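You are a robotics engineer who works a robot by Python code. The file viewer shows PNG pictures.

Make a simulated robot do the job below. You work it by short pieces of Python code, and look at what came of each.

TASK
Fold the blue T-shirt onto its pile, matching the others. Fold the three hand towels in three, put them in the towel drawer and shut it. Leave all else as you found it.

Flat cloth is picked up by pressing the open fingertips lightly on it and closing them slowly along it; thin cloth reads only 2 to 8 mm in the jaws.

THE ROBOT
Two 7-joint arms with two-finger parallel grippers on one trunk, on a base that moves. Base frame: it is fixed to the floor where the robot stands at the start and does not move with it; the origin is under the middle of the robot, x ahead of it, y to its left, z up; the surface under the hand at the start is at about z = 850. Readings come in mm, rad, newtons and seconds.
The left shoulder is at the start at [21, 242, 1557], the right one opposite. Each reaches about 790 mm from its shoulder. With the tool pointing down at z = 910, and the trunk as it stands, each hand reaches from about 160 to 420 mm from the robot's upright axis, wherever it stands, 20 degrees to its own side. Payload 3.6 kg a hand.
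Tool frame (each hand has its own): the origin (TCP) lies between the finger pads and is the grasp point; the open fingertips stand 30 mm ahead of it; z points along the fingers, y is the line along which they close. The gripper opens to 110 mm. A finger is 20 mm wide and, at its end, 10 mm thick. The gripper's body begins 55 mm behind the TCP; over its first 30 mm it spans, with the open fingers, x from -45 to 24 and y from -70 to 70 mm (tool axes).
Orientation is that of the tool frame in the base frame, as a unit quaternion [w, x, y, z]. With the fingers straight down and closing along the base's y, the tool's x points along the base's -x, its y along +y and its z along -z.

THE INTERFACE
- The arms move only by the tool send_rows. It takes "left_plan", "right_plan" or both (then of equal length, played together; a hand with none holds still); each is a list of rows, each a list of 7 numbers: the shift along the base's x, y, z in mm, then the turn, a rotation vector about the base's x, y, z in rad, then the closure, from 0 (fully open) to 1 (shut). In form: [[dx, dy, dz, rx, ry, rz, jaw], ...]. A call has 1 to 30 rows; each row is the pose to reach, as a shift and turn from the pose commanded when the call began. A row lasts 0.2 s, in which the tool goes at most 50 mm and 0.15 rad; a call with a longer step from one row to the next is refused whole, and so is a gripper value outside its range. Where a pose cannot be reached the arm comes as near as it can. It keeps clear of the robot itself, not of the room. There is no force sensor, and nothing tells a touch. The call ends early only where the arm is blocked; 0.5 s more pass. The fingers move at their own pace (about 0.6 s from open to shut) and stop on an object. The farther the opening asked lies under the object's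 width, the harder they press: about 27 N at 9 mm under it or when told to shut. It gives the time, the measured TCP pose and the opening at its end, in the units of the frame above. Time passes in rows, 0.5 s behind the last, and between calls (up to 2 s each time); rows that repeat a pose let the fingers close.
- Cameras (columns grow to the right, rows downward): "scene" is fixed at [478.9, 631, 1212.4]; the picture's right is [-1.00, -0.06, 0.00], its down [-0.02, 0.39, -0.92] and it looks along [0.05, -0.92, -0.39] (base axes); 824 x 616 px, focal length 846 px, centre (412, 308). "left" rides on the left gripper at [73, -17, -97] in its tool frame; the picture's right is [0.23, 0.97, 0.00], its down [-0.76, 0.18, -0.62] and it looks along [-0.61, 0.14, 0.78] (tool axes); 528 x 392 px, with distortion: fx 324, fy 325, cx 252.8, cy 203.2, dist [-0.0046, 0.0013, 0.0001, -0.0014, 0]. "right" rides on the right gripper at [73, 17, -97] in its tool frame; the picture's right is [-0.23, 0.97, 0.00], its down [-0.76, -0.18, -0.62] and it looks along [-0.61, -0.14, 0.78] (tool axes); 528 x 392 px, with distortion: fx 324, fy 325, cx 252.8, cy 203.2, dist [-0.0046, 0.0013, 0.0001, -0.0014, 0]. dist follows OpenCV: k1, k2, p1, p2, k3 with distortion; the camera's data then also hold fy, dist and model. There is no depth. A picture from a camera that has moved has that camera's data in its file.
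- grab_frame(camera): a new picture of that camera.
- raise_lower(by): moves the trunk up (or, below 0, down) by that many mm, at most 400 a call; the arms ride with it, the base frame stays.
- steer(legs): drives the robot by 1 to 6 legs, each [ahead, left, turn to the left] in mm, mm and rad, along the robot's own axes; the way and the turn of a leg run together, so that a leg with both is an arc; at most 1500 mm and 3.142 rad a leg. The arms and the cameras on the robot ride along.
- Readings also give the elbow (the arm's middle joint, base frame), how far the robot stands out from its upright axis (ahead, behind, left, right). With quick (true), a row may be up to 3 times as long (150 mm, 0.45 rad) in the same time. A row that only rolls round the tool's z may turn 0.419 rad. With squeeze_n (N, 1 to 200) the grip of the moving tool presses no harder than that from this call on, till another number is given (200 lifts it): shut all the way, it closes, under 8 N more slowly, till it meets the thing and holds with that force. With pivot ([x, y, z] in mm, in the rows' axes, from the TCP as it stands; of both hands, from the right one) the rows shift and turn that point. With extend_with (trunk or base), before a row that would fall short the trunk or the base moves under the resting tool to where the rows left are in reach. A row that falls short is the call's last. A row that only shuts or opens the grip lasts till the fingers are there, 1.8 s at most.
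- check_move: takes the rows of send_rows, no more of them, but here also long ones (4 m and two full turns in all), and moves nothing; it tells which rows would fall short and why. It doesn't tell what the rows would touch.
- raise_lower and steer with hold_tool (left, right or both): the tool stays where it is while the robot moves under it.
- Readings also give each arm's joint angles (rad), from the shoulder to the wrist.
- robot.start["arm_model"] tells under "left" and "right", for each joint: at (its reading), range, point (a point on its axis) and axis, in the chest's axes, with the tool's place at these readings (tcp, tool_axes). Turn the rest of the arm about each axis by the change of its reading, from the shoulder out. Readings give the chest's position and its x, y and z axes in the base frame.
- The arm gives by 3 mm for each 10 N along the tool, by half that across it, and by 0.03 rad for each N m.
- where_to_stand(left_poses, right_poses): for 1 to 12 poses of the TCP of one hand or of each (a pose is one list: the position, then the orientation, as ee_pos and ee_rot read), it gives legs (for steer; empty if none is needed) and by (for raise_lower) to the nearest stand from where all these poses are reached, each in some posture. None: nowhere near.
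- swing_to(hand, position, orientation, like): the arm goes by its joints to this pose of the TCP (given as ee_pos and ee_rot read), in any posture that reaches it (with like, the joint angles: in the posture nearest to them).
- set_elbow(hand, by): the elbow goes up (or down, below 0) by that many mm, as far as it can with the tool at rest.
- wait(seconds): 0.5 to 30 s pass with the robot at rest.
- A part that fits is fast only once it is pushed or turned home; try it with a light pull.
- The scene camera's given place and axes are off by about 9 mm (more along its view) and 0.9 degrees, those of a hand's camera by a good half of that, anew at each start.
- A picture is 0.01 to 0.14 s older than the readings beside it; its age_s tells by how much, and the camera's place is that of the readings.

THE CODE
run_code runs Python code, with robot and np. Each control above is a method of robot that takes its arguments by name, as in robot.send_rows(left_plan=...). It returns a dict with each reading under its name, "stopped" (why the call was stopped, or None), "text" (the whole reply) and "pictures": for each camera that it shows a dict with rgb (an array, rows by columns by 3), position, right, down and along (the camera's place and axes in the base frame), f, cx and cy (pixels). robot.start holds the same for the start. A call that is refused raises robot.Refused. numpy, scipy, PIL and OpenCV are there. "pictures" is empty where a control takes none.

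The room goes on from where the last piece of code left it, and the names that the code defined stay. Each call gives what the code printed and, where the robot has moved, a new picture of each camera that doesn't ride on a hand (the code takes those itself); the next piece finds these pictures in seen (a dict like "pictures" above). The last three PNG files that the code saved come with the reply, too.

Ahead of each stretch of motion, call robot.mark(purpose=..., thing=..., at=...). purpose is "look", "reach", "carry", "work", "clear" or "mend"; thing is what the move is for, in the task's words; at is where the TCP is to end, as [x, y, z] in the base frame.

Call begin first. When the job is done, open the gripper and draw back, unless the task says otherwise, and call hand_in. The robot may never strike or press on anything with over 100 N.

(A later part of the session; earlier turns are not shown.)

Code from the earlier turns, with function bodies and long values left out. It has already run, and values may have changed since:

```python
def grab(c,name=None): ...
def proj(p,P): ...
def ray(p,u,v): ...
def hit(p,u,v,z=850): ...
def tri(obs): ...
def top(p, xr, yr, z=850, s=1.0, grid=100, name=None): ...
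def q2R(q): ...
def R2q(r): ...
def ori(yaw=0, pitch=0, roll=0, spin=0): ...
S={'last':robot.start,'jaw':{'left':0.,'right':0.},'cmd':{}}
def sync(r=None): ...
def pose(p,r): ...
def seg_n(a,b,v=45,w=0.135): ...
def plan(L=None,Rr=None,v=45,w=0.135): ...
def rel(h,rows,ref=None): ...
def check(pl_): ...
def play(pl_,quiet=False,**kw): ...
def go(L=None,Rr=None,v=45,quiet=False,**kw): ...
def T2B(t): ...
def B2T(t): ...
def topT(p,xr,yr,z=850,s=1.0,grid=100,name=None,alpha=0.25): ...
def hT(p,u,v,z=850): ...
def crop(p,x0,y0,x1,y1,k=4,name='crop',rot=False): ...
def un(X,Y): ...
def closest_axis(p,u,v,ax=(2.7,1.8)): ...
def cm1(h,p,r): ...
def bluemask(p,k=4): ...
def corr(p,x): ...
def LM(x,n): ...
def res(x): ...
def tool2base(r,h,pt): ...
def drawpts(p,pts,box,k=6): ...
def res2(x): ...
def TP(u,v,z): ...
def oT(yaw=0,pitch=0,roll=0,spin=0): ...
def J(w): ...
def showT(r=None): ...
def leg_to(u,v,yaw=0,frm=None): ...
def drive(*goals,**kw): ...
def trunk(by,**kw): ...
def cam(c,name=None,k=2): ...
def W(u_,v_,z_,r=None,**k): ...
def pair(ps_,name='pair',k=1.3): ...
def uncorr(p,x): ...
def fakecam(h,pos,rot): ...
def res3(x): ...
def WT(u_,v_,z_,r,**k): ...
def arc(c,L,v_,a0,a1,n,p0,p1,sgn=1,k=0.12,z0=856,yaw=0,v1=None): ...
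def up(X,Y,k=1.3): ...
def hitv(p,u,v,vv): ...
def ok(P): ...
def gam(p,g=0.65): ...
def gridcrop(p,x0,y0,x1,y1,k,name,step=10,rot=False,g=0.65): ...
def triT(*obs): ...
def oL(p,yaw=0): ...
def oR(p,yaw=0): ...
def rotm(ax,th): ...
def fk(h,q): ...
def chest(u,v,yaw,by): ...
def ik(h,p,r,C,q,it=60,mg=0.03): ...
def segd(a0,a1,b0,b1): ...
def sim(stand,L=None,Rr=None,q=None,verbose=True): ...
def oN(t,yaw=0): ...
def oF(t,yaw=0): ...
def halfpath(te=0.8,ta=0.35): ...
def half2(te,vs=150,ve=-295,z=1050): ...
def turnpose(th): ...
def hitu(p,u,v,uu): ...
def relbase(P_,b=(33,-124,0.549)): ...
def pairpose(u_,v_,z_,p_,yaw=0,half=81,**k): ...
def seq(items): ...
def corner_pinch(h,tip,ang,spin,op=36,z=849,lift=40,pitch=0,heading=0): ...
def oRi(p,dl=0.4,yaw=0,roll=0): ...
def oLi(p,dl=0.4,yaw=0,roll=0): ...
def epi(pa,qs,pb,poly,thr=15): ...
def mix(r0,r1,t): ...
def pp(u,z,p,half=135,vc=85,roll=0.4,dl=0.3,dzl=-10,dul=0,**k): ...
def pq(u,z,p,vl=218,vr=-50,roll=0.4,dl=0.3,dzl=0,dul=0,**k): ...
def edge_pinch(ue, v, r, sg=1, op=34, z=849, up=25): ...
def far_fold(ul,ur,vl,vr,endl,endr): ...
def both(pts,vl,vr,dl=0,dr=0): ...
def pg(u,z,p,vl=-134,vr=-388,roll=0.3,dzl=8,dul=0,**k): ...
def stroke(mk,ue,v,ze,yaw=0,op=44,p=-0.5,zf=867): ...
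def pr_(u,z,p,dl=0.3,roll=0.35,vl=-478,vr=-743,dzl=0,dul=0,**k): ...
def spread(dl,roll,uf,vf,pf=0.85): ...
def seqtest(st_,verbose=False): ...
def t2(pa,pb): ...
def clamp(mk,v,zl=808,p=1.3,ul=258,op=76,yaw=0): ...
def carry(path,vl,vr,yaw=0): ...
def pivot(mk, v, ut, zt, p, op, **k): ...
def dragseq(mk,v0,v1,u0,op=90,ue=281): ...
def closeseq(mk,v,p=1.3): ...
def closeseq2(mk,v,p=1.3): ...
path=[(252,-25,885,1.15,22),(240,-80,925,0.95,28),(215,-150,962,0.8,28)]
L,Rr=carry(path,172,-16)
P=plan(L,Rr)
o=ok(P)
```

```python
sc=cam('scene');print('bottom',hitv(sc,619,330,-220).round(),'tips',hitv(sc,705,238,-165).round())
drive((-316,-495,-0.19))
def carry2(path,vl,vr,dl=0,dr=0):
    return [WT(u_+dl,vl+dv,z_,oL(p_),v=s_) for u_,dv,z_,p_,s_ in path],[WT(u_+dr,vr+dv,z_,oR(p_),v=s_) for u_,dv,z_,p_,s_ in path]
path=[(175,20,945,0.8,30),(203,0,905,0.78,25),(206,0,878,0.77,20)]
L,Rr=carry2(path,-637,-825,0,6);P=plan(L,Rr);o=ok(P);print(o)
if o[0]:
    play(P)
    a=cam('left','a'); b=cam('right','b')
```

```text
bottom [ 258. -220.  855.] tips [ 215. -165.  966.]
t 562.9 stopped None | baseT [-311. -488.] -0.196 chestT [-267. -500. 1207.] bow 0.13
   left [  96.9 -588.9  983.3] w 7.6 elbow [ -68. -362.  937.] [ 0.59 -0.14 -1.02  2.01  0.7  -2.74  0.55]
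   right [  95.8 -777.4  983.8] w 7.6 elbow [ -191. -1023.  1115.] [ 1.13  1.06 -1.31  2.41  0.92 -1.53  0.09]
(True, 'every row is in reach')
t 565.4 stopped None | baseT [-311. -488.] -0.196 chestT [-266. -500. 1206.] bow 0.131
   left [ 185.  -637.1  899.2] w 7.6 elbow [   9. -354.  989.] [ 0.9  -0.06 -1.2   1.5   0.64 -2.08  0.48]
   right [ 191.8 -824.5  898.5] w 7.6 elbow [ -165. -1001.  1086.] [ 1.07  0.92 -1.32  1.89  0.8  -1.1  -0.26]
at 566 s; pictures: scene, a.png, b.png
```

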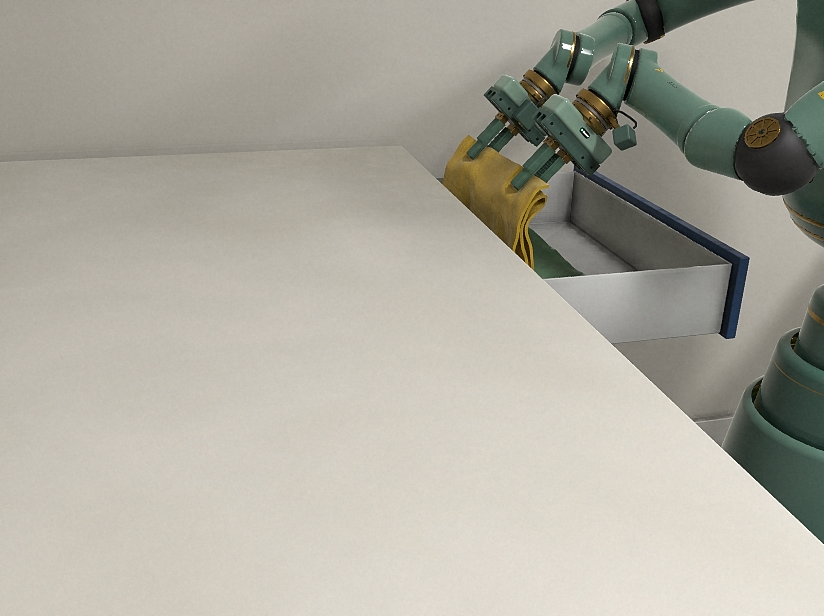

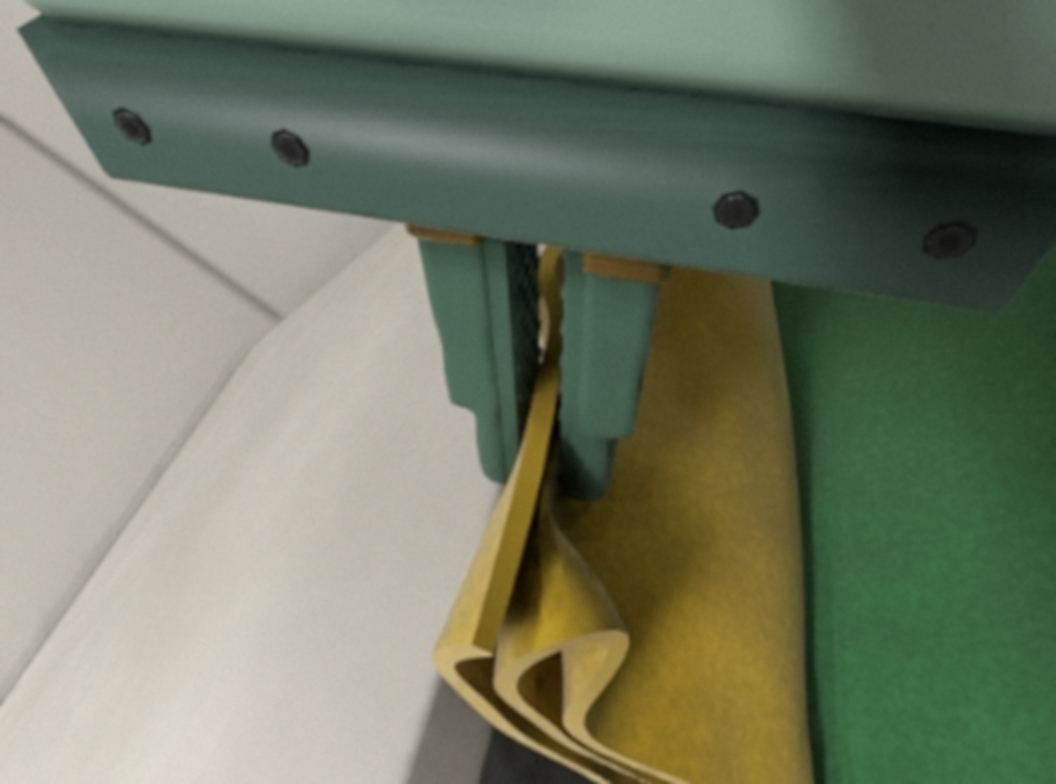

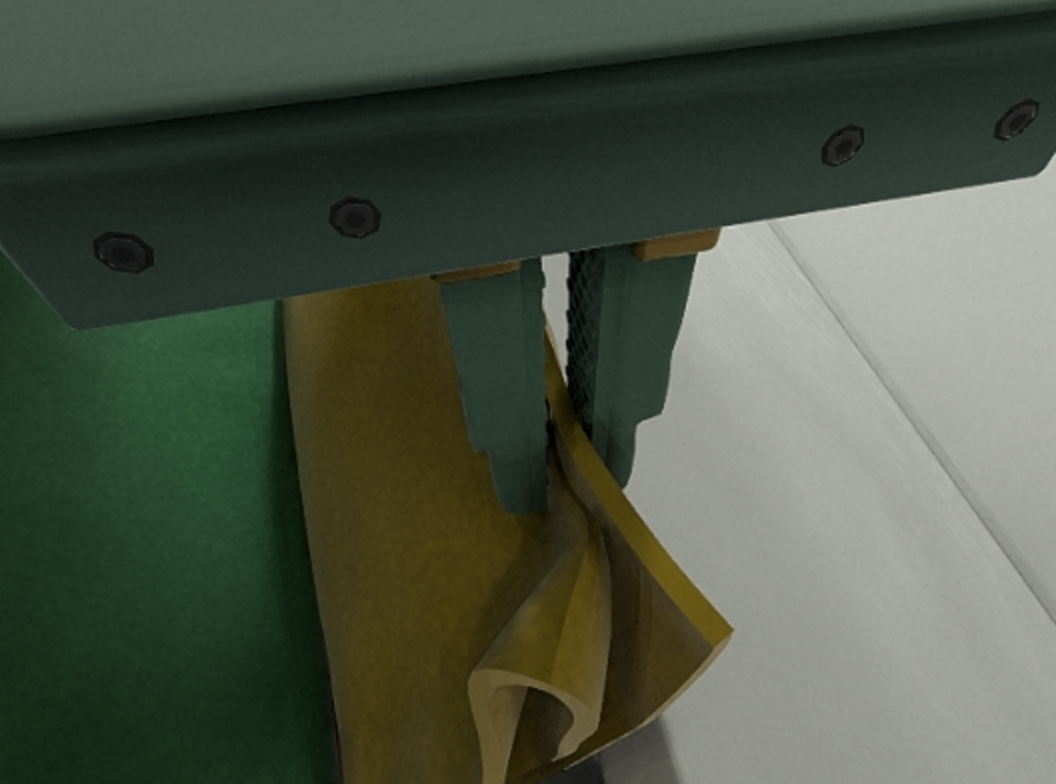

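```python
lay=[(202,0,862,0.77,14),(189,0,846,0.76,12),(162,0,824,0.76,16),(135,0,792,0.78,18),(116,0,760,0.8,13)]
L2,R2=carry2(lay,-637,-825,0,6);P=plan(L2,R2);o=ok(P);print(o);sim((-311,-488,-0.196,-350),L2[-2:],R2[-2:])
if o[0]: play(P)
a=cam('left','a'); b=cam('right','b')
```

```text
(True, 'every row is in reach')
0  l e  0 q[ 0.7 -0.1 -1.4  1.5  0.5 -2.   0.6] el[ -29. -348.  954.] r e  0 q[ 0.8  1.  -1.4  1.9  0.4 -1.  -0.1] el[ -215. -1003.  1056.] gap 188
1  l e  0 q[ 0.7 -0.1 -1.5  1.4  0.4 -1.9  0.7] el[ -41. -349.  947.] r e  0 q[ 0.7  1.  -1.4  1.9  0.2 -0.9 -0. ] el[-229. -999. 1042.] gap 188
t 569.1 stopped None | baseT [-311. -488.] -0.196 chestT [-266. -500. 1207.] bow 0.131
   left [  94.7 -637.   780.9] w 7.6 elbow [ -40. -349.  949.] [ 0.72 -0.07 -1.48  1.4   0.41 -1.93  0.7 ]
   right [ 100.4 -824.3  780.7] w 7.6 elbow [-227. -999. 1041.] [ 0.71  0.97 -1.36  1.9   0.22 -0.91 -0.  ]
at 569 s; pictures: scene, a.png, b.png
```

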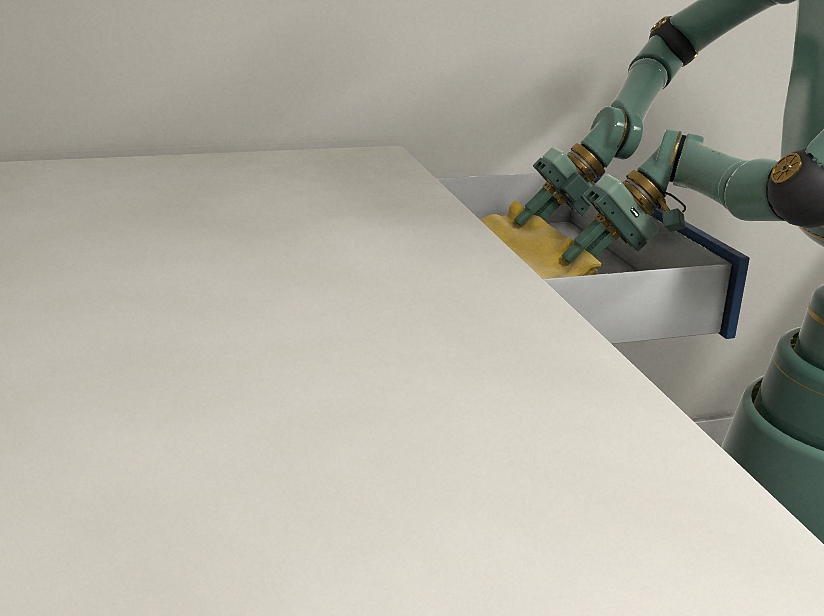

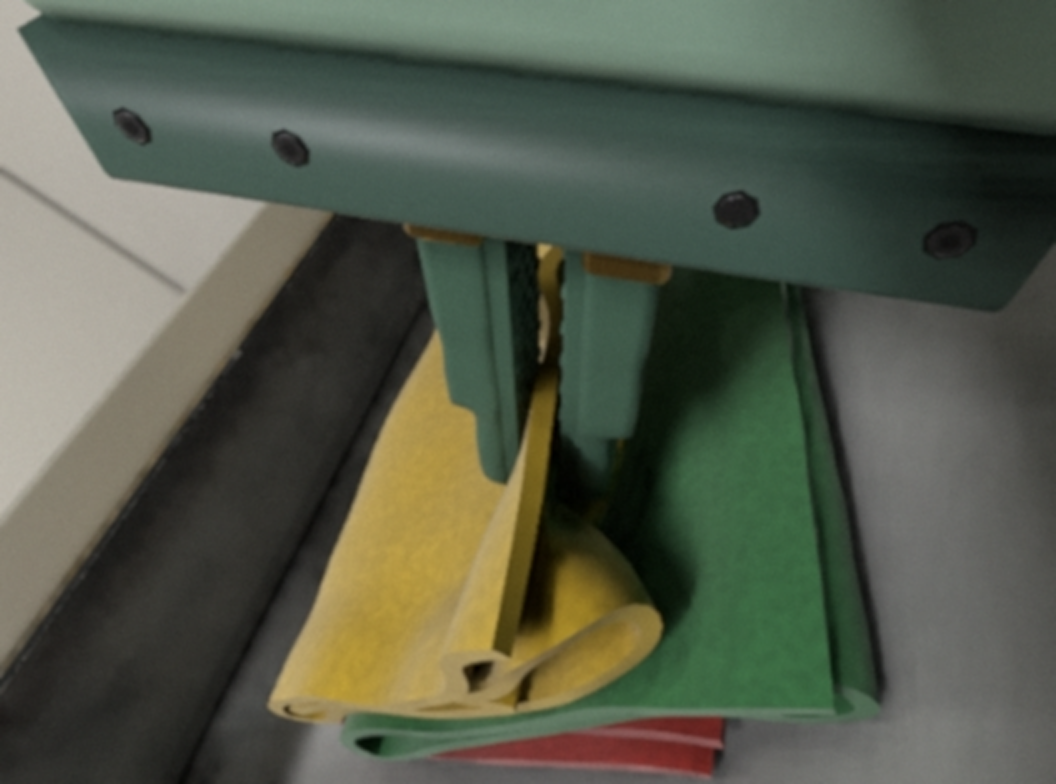

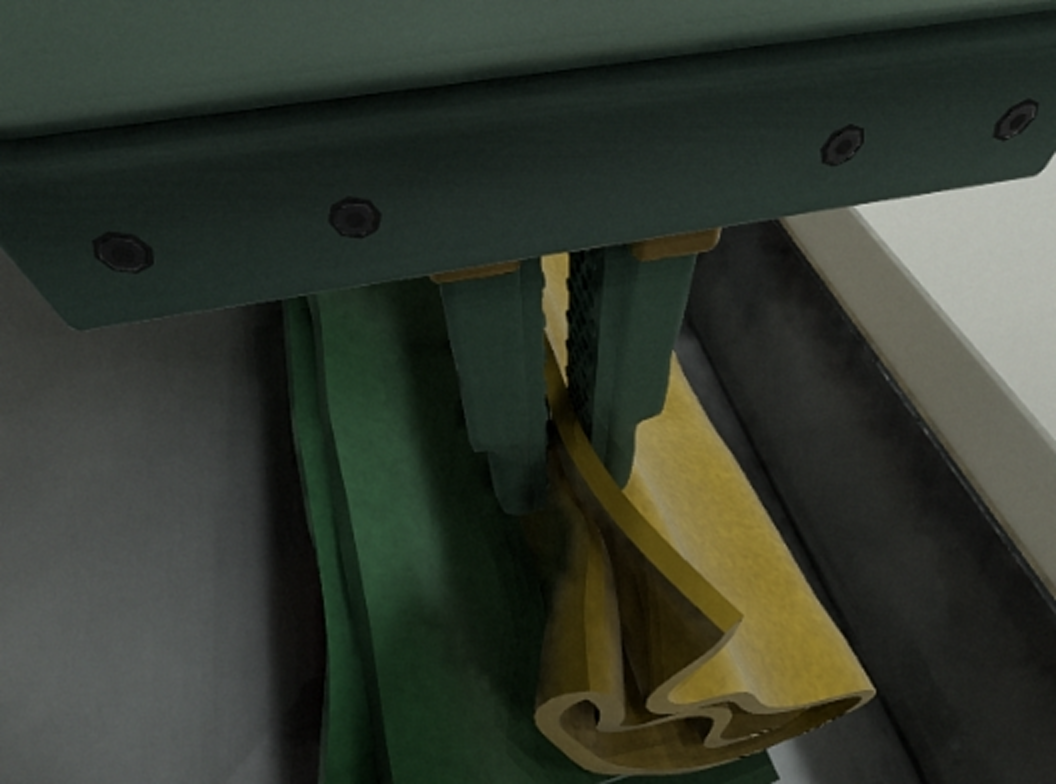

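```python
prof=[(875,692),(820,706),(780,708),(745,695),(700,702),(660,706),(700,665),(740,620)]
Q=np.array([hitv(b,*un(*x),-872) for x in prof]);print(Q.round());print(np.linalg.norm(np.diff(Q,axis=0),axis=1).cumsum().round())
print('tri',triT((b,*un(875,692)),(sc:=cam('scene'),484,219)))
print('L far',hT(a,*un(272,705),752).round(),'R far',hT(b,*un(875,692),755).round())
crop(b,60,0,300,130,4,'d',True)
```

```text
[[ 263. -872.  759.]
 [ 246. -872.  746.]
 [ 217. -872.  745.]
 [ 175. -872.  758.]
 [ 161. -872.  753.]
 [ 147. -872.  751.]
 [ 128. -872.  775.]
 [ 112. -872.  794.]]
[ 21.  50.  94. 109. 123. 154. 179.]
tri (array([ 180., -874.,  772.]), [[33.5, 3.9], [-3.4, -7.8]])
L far [ 224. -583.  752.] R far [ 275. -871.  755.]
at 569 s; pictures: d.png
```

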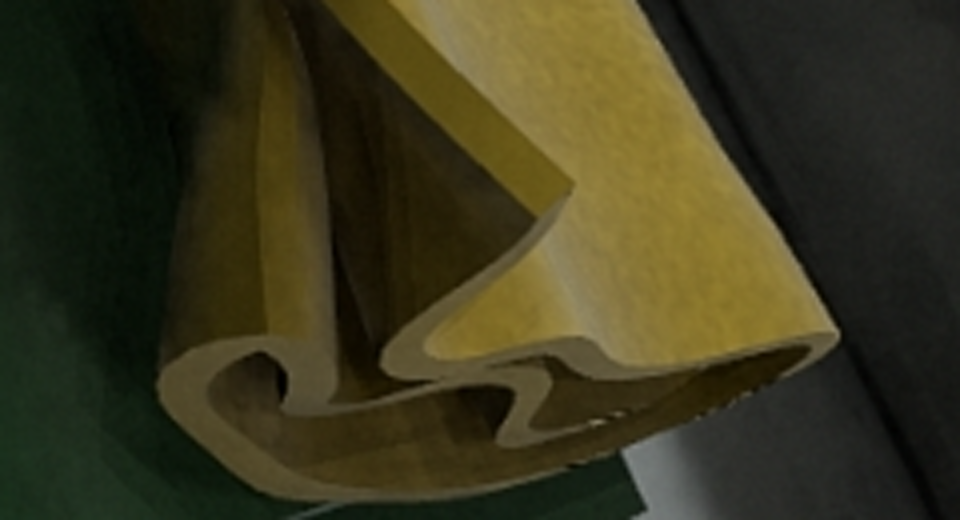

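```python
C=[(106,757,0.85,dict(v=7)),(105,761,0.85,dict(j=J(20),n=2)),(80,771,0.76,dict(v=11)),(76,800,0.55,dict(v=22,j=J(30))),(112,880,0.35,dict(j=J(44),v=35))]
L=[WT(u_,-637,z_,oL(p_),**k) for u_,z_,p_,k in C];Rr=[WT(u_+1,-825,z_,oR(p_),**k) for u_,z_,p_,k in C]
P=plan(L,Rr);o=ok(P);print(o)
if o[0]:
    robot.mark(purpose='clear',thing='yellow hand towel',at=[float(x) for x in Rr[-1]['p']])
    play(P)
    a=cam('left','a'); b=cam('right','b')
```

```text
(True, 'every row is in reach')
t 572.4 stopped None | baseT [-311. -487.] -0.196 chestT [-266. -500. 1208.] bow 0.13
   left [ 101.7 -637.5  908.5] w 44.3 elbow [ -56. -393.  958.] [ 0.66 -0.24 -0.88  1.63  1.03 -2.62  0.58]
   right [ 103.5 -824.1  908.1] w 44.5 elbow [ -176. -1016.  1113.] [ 1.16  1.   -1.32  2.05  1.4  -1.53 -0.25]
at 572 s; pictures: scene, a.png, b.png
```

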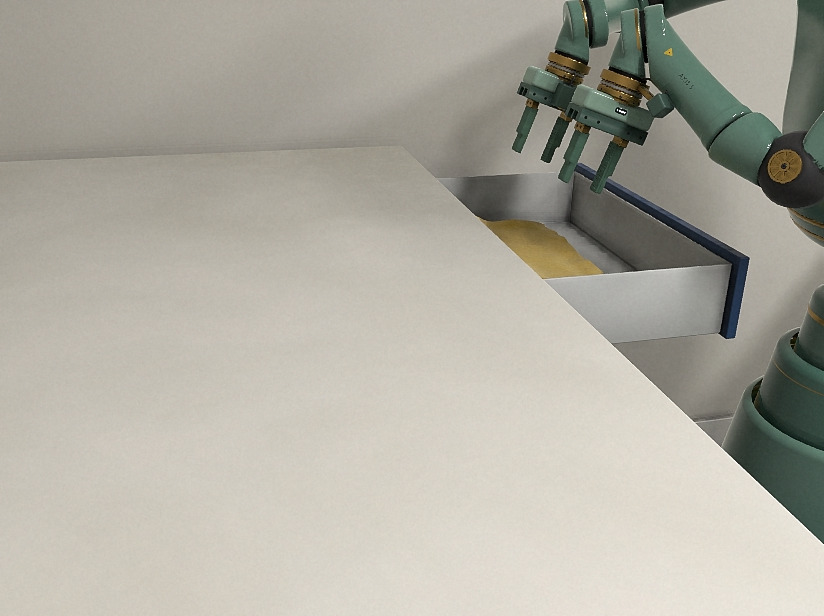

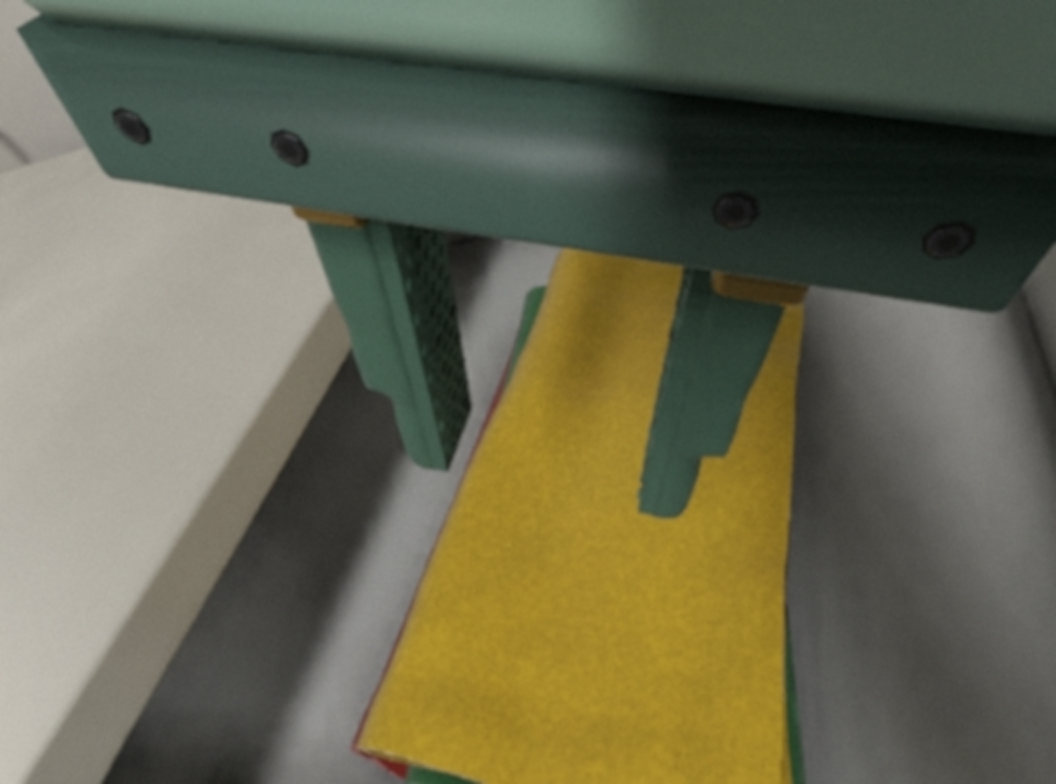

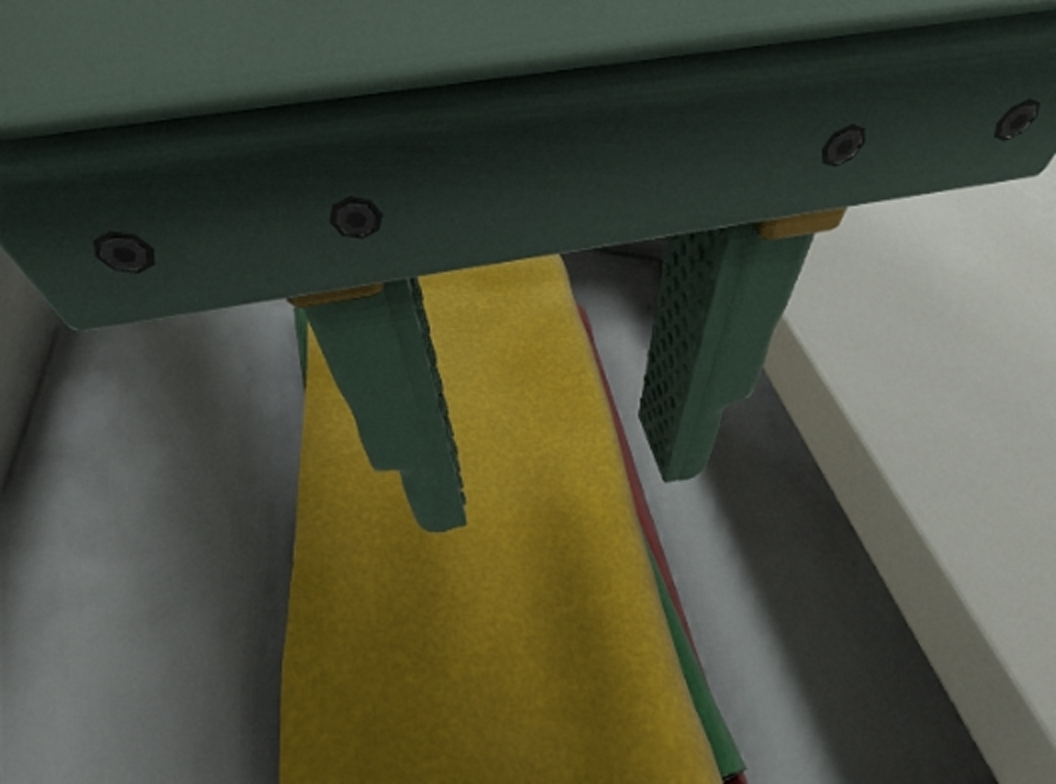

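```python
sc=cam('scene');gridcrop(sc,440,160,660,300,5,'c',20,False,0.8)
print('yellow far',hT(a,*un(360,750),755).round(),hT(b,*un(722,778),755).round(),hT(b,*un(563,258),755).round(),'near',hT(a,*un(785,780),742).round(),hT(b,*un(280,780),742).round())
print('tri far-left corner',triT((a,*un(362,750)),(b,*un(562,257))))
topT(a,(-80,300),(-1000,-480),z=750,s=2,grid=50,name='ta');topT(b,(-80,300),(-1000,-480),z=750,s=2,grid=50,name='tb')
Rr=[WT(40,-805,900,oR(0.95)),WT(-40,-785,893,oR(1.3)),WT(-105,-774,885,oR(1.3),j=J(40)),WT(-138,-772,830,oR(1.3)),WT(-140,-772,760,oR(1.25),j=J(36),v=30)]
L=[WT(140,-570,915,oL(0.4)),WT(150,-500,935,oL(0.45))]
P=plan(L,Rr);print(ok(P),len(P['left']));sim((-311,-487,-0.196,-350),L,Rr);
```

```text
yellow far [ 221. -585.  755.] [ 212. -880.  755.] [ 227. -575.  755.] near [  66. -605.  742.] [  56. -850.  742.]
tri far-left corner (array([ 218., -585.,  762.]), [[3.2, 1.0], [1.8, -0.7]])
(False, 'right hand would fall short: row 6, 7, 8, 9, 10 (row 6: joint 4 at its end (1 is at the shoulder); short by 28.0 mm and 0.105 rad; another posture of the arm reaches the last pose; with extend_with the robot looks for a place from which the rows are in reach)') 15
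0  l e  0 q[ 0.5 -0.3 -0.6  1.9  0.8 -2.7  0.2] el[-102. -402.  941.] r e133 q[ 1.3  1.1 -2.1  2.1 -0.4 -0.9  0.7] el[ -215. -1031.  1128.] gap 261
1  l e  1 q[ 0.4 -0.4 -0.4  2.1  0.6 -2.7 -0.1] el[-128. -401.  932.] r e  0 q[ 0.8  1.2 -2.1  2.4 -0.7 -1.6  0.9] el[ -285. -1032.  1099.] gap 355
2  l e  1 q[ 0.4 -0.4 -0.4  2.1  0.6 -2.7 -0.1] el[-128. -401.  932.] r e  0 q[ 0.6  1.2 -2.2  2.4 -0.8 -1.8  1. ] el[ -304. -1026.  1085.] gap 363
3  l e  1 q[ 0.4 -0.4 -0.4  2.1  0.6 -2.7 -0.1] el[-128. -401.  932.] r e  0 q[ 0.5  1.1 -2.2  2.2 -0.9 -1.9  1.1] el[ -306. -1009.  1049.] gap 383
4  l e  1 q[ 0.4 -0.4 -0.4  2.1  0.6 -2.7 -0.1] el[-128. -401.  932.] r e  0 q[ 0.4  1.  -2.1  2.  -0.8 -1.9  1.2] el[-297. -987. 1016.] gap 407
at 572 s; pictures: scene, c.png, ta.png, tb.png
```

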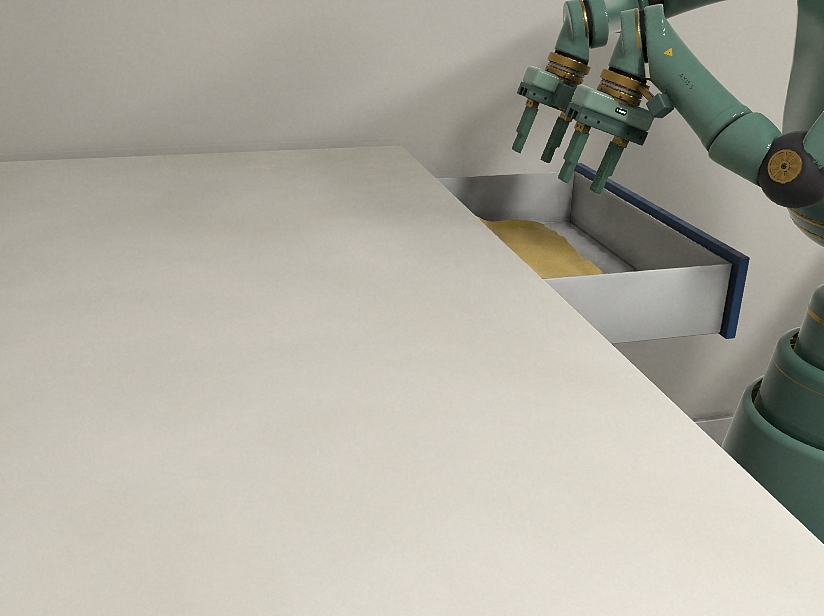

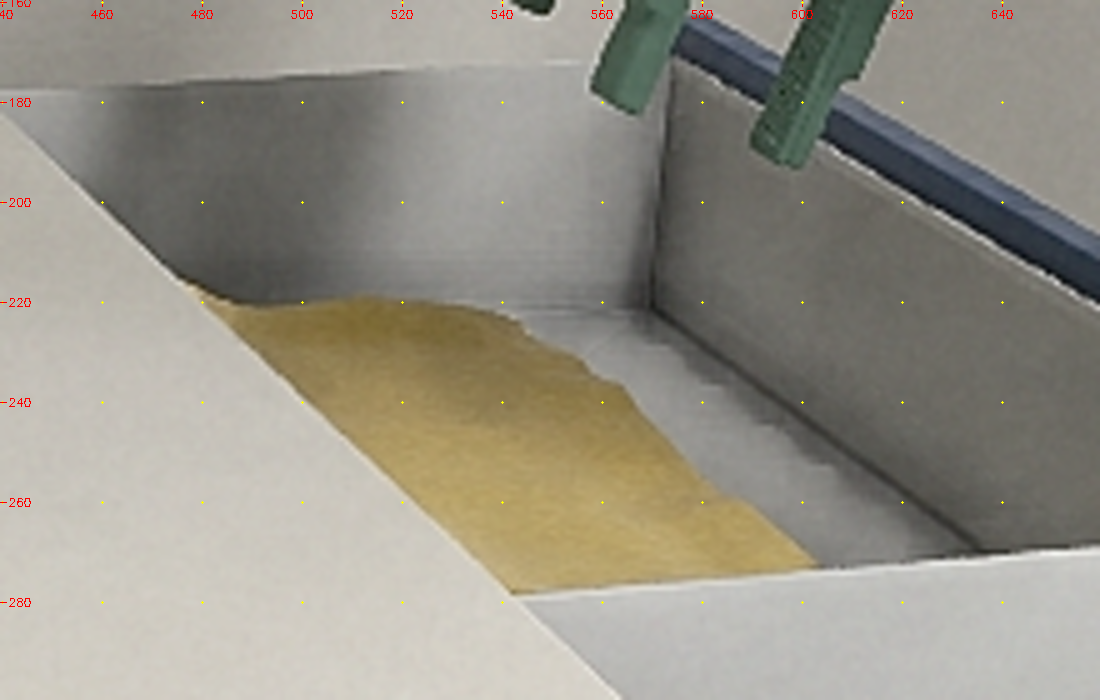

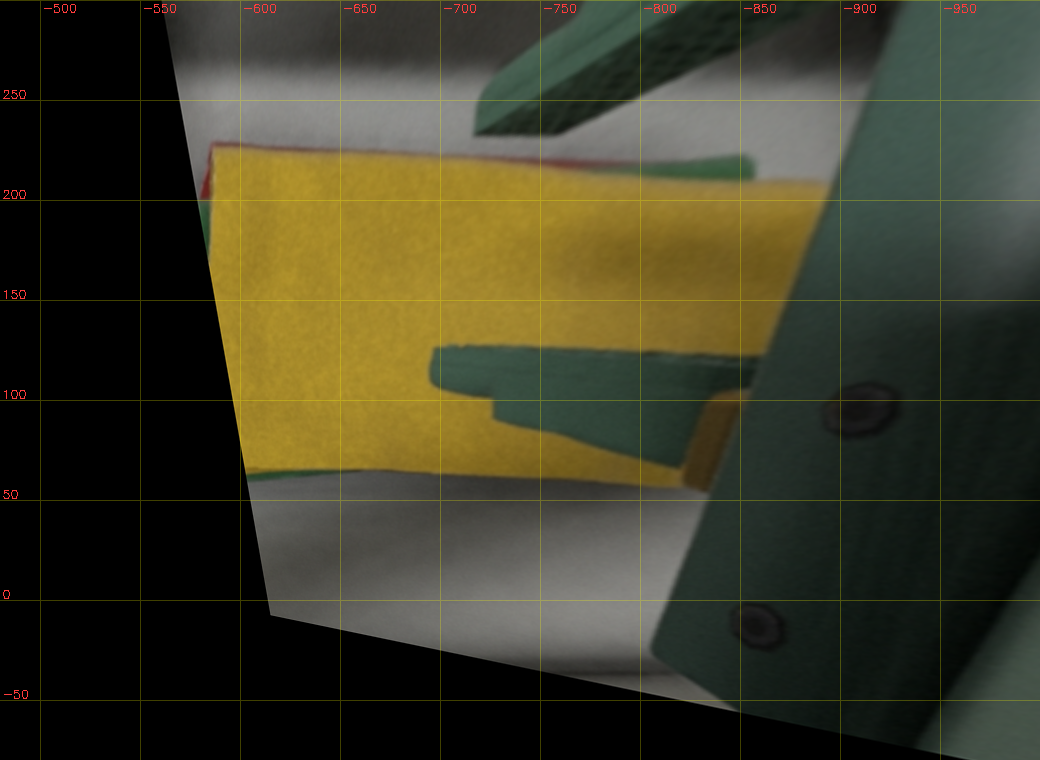

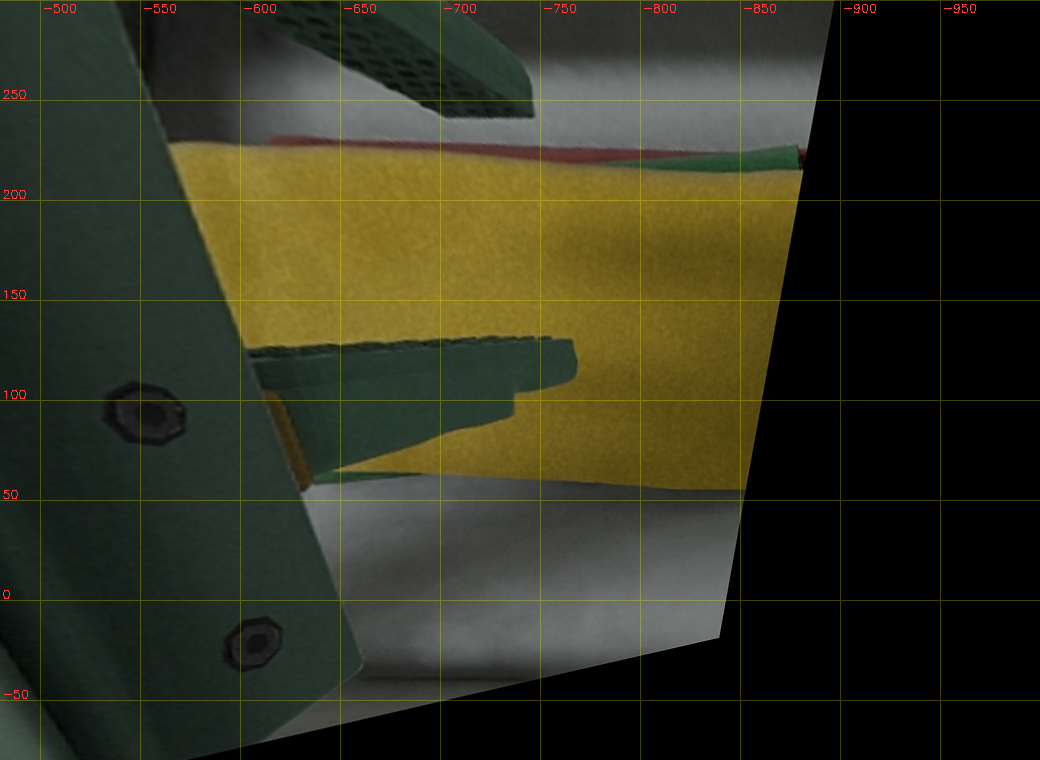

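```python
for zz,pp,vv in [(882,1.38,-800),(885,1.42,-815),(880,1.45,-800)]:
    Rr=[WT(125,-822,885,oR(0.8)),WT(95,-815,zz,oR(1.25)),WT(0,vv,zz,oR(pp)),WT(-105,vv+15,zz-4,oR(pp),j=J(40)),WT(-138,-775,830,oR(1.33)),WT(-140,-772,760,oR(1.25),j=J(36),v=30)]
    L=[WT(145,-590,905,oL(0.4)),WT(170,-550,915,oL(0.5))]
    P=plan(L,Rr);o=ok(P);print(zz,pp,o,len(P['left']))
    if o[0]: break
Rg=[WT(-100,-772,743,oR(1.25),v=14),dict(j=1,n=1),WT(250,-772,741,oR(1.25))]
print(ok(plan(L,Rr+Rg)))
```

```text
882 1.38 (True, 'every row is in reach') 19
(True, 'every row is in reach')
at 572 s; pictures: scene
```

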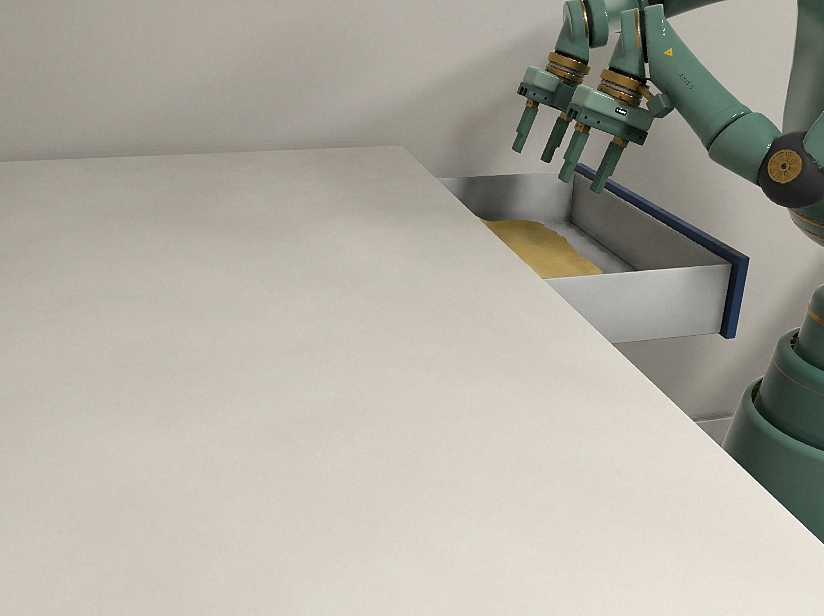

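```python
robot.mark(purpose='reach',thing='towel drawer',at=[float(x) for x in Rg[0]['p']])
play(P)
a=cam('left','a'); b=cam('right','b')
print([hitu(b,*un(*x),-115).round() for x in [(558,520)]])
```

```text
t 576.9 stopped None | baseT [-311. -488.] -0.196 chestT [-266. -500. 1207.] bow 0.131
   left [ 155.2 -550.7  941.2] w 44.3 elbow [ -33. -329.  948.] [ 0.67 -0.03 -0.78  1.89  1.07 -2.67  0.48]
   right [-167.7 -771.4  769.9] w 35.6 elbow [-371. -985. 1025.] [-0.04  1.04 -1.52  1.98 -1.09 -1.52  1.03]
[array([-115., -769.,  752.])]
at 577 s; pictures: scene, a.png, b.png
```

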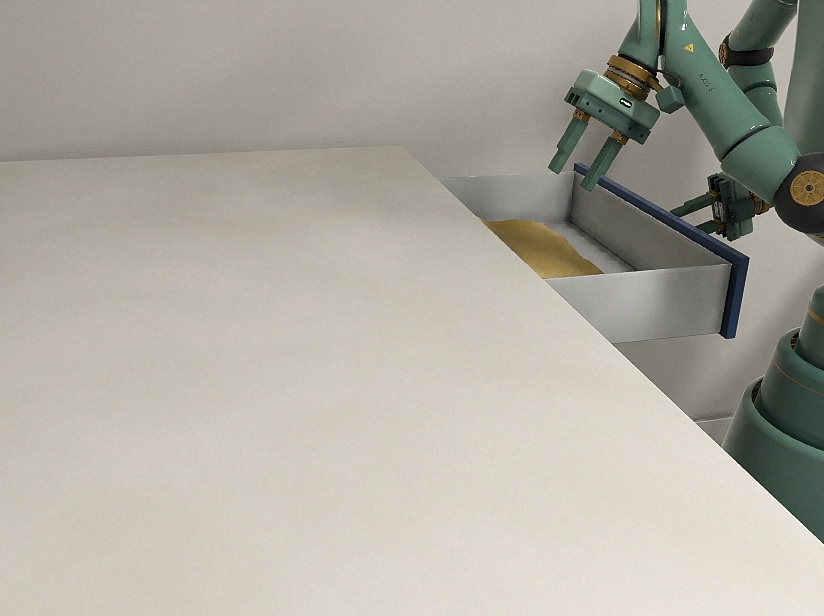

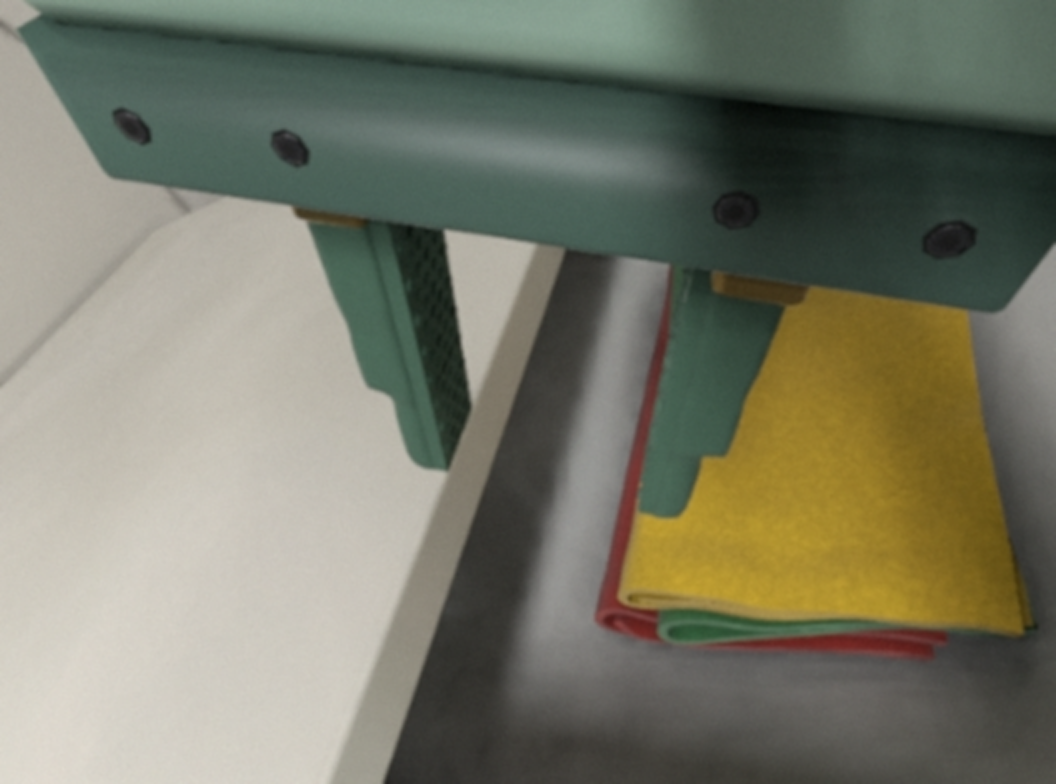

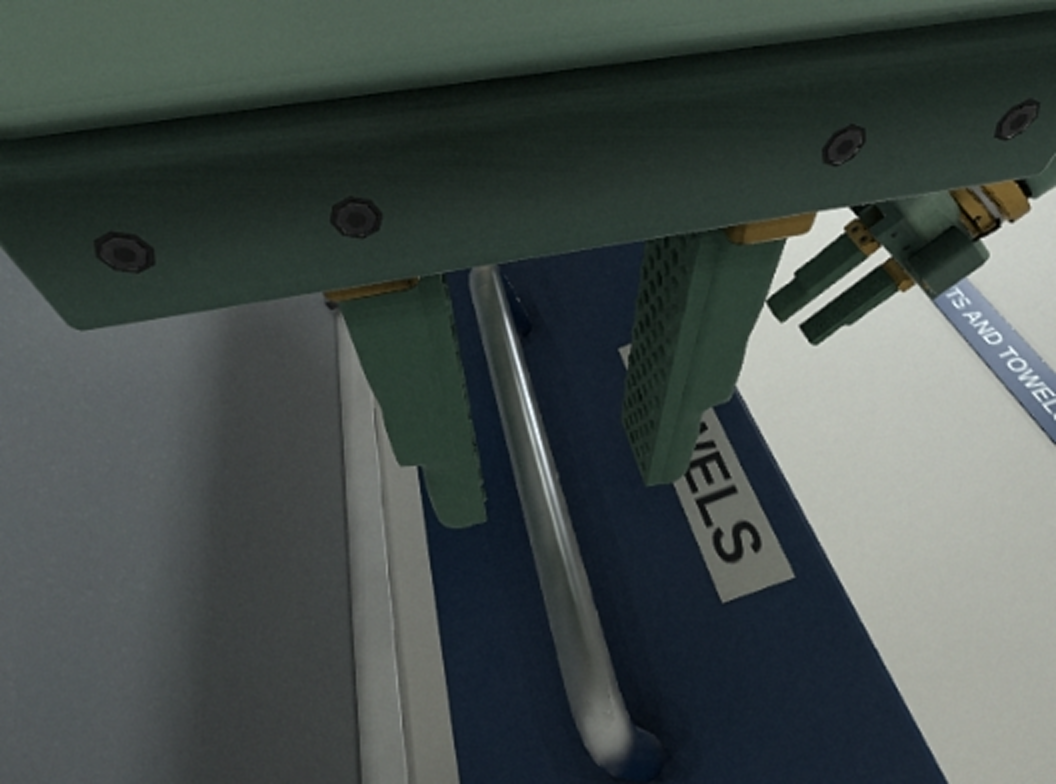

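```python
print(hitu(b,*un(544,520),-115).round())
play(plan(None,[WT(-100,-771,744,oR(1.25),v=15),dict(j=1,n=1)]))
if 9<S['last']['right_gripper_width']<15:
    robot.mark(purpose='work',thing='towel drawer',at=[float(x) for x in TP(222,-772,750)])
    P=plan(None,[WT(-85,-771,744,oR(1.25),v=8),WT(215,-772,742,oR(1.25),v=22),WT(236,-772,742,oR(1.25),v=11)]);o=ok(P);print(o)
    if o[0]: play(P)
a=cam('left','a'); b=cam('right','b')
```

```text
[-115. -767.  748.]
t 578.4 stopped None | baseT [-311. -488.] -0.194 chestT [-266. -500. 1207.] bow 0.131
   left [ 155.1 -550.5  941.2] w 44.3 elbow [ -33. -329.  948.] [ 0.67 -0.03 -0.78  1.89  1.07 -2.67  0.48]
   right [-127.6 -770.3  754. ] w 11.9 elbow [-355. -979. 1010.] [ 0.04  0.99 -1.49  1.92 -1.05 -1.42  0.98]
(True, 'every row is in reach')
t 582.4 stopped None | baseT [-311. -488.] -0.196 chestT [-266. -500. 1207.] bow 0.131
   left [ 155.2 -550.8  941.2] w 44.3 elbow [ -33. -330.  947.] [ 0.67 -0.03 -0.78  1.89  1.07 -2.68  0.49]
   right [ 208.  -772.4  751.9] w 11.9 elbow [-168. -912.  974.] [ 0.71  0.57 -1.39  1.34 -0.71 -0.78  0.64]
at 582 s; pictures: scene, a.png, b.png
```

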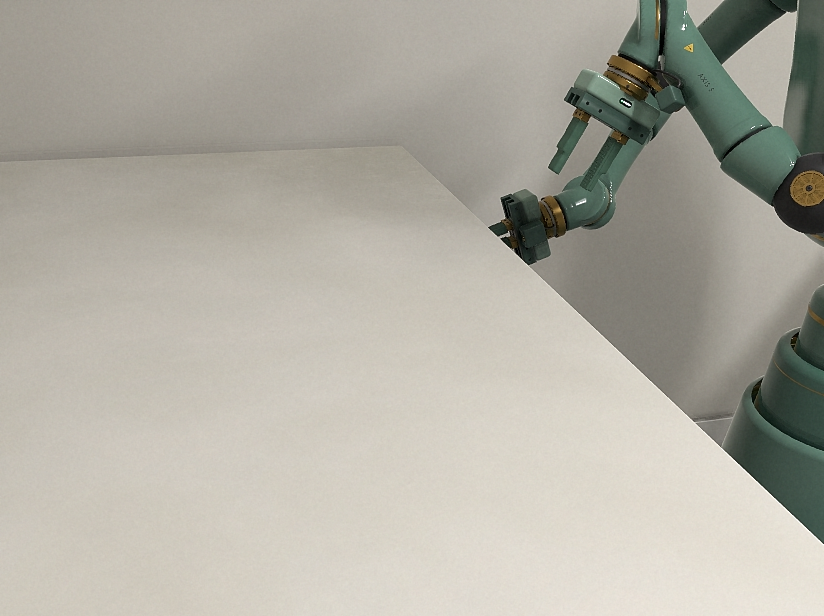

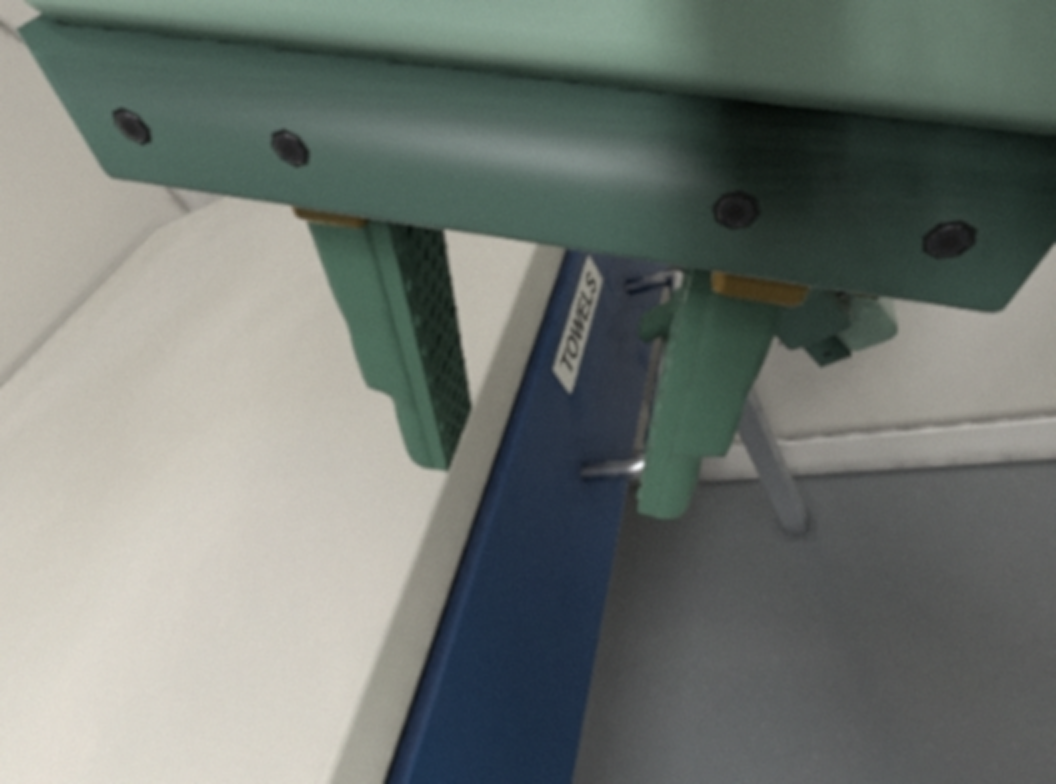

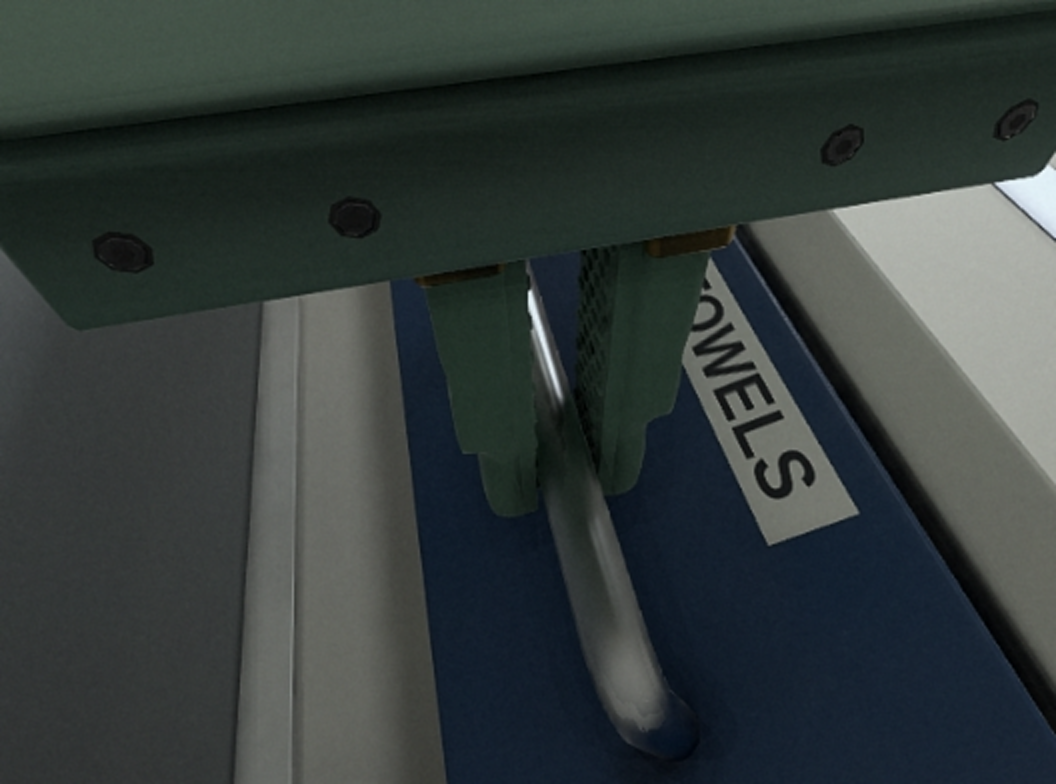

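```python
r=play(plan(None,[WT(255,-772,741,oR(1.25),v=6)]))
print('cmd',B2T(S['cmd']['right'][0]).round(1),'got',B2T(np.array(r['right_ee_pos'])).round(1))
a=cam('left','a'); b=cam('right','b')
```

```text
off right [-3.4 -1.3  1.2] 0.008
t 583.5 stopped None | baseT [-311. -487.] -0.196 chestT [-268. -500. 1207.] bow 0.129
   left [ 154.  -550.1  942.5] w 44.3 elbow [ -33. -330.  947.] [ 0.67 -0.03 -0.78  1.89  1.08 -2.68  0.49]
   right [ 222.9 -772.3  751.7] w 11.9 elbow [-158. -904.  974.] [ 0.73  0.53 -1.38  1.27 -0.73 -0.74  0.64]
cmd [ 226.5 -772.   750.5] got [ 222.9 -772.3  751.7]
at 584 s; pictures: scene, a.png, b.png
```

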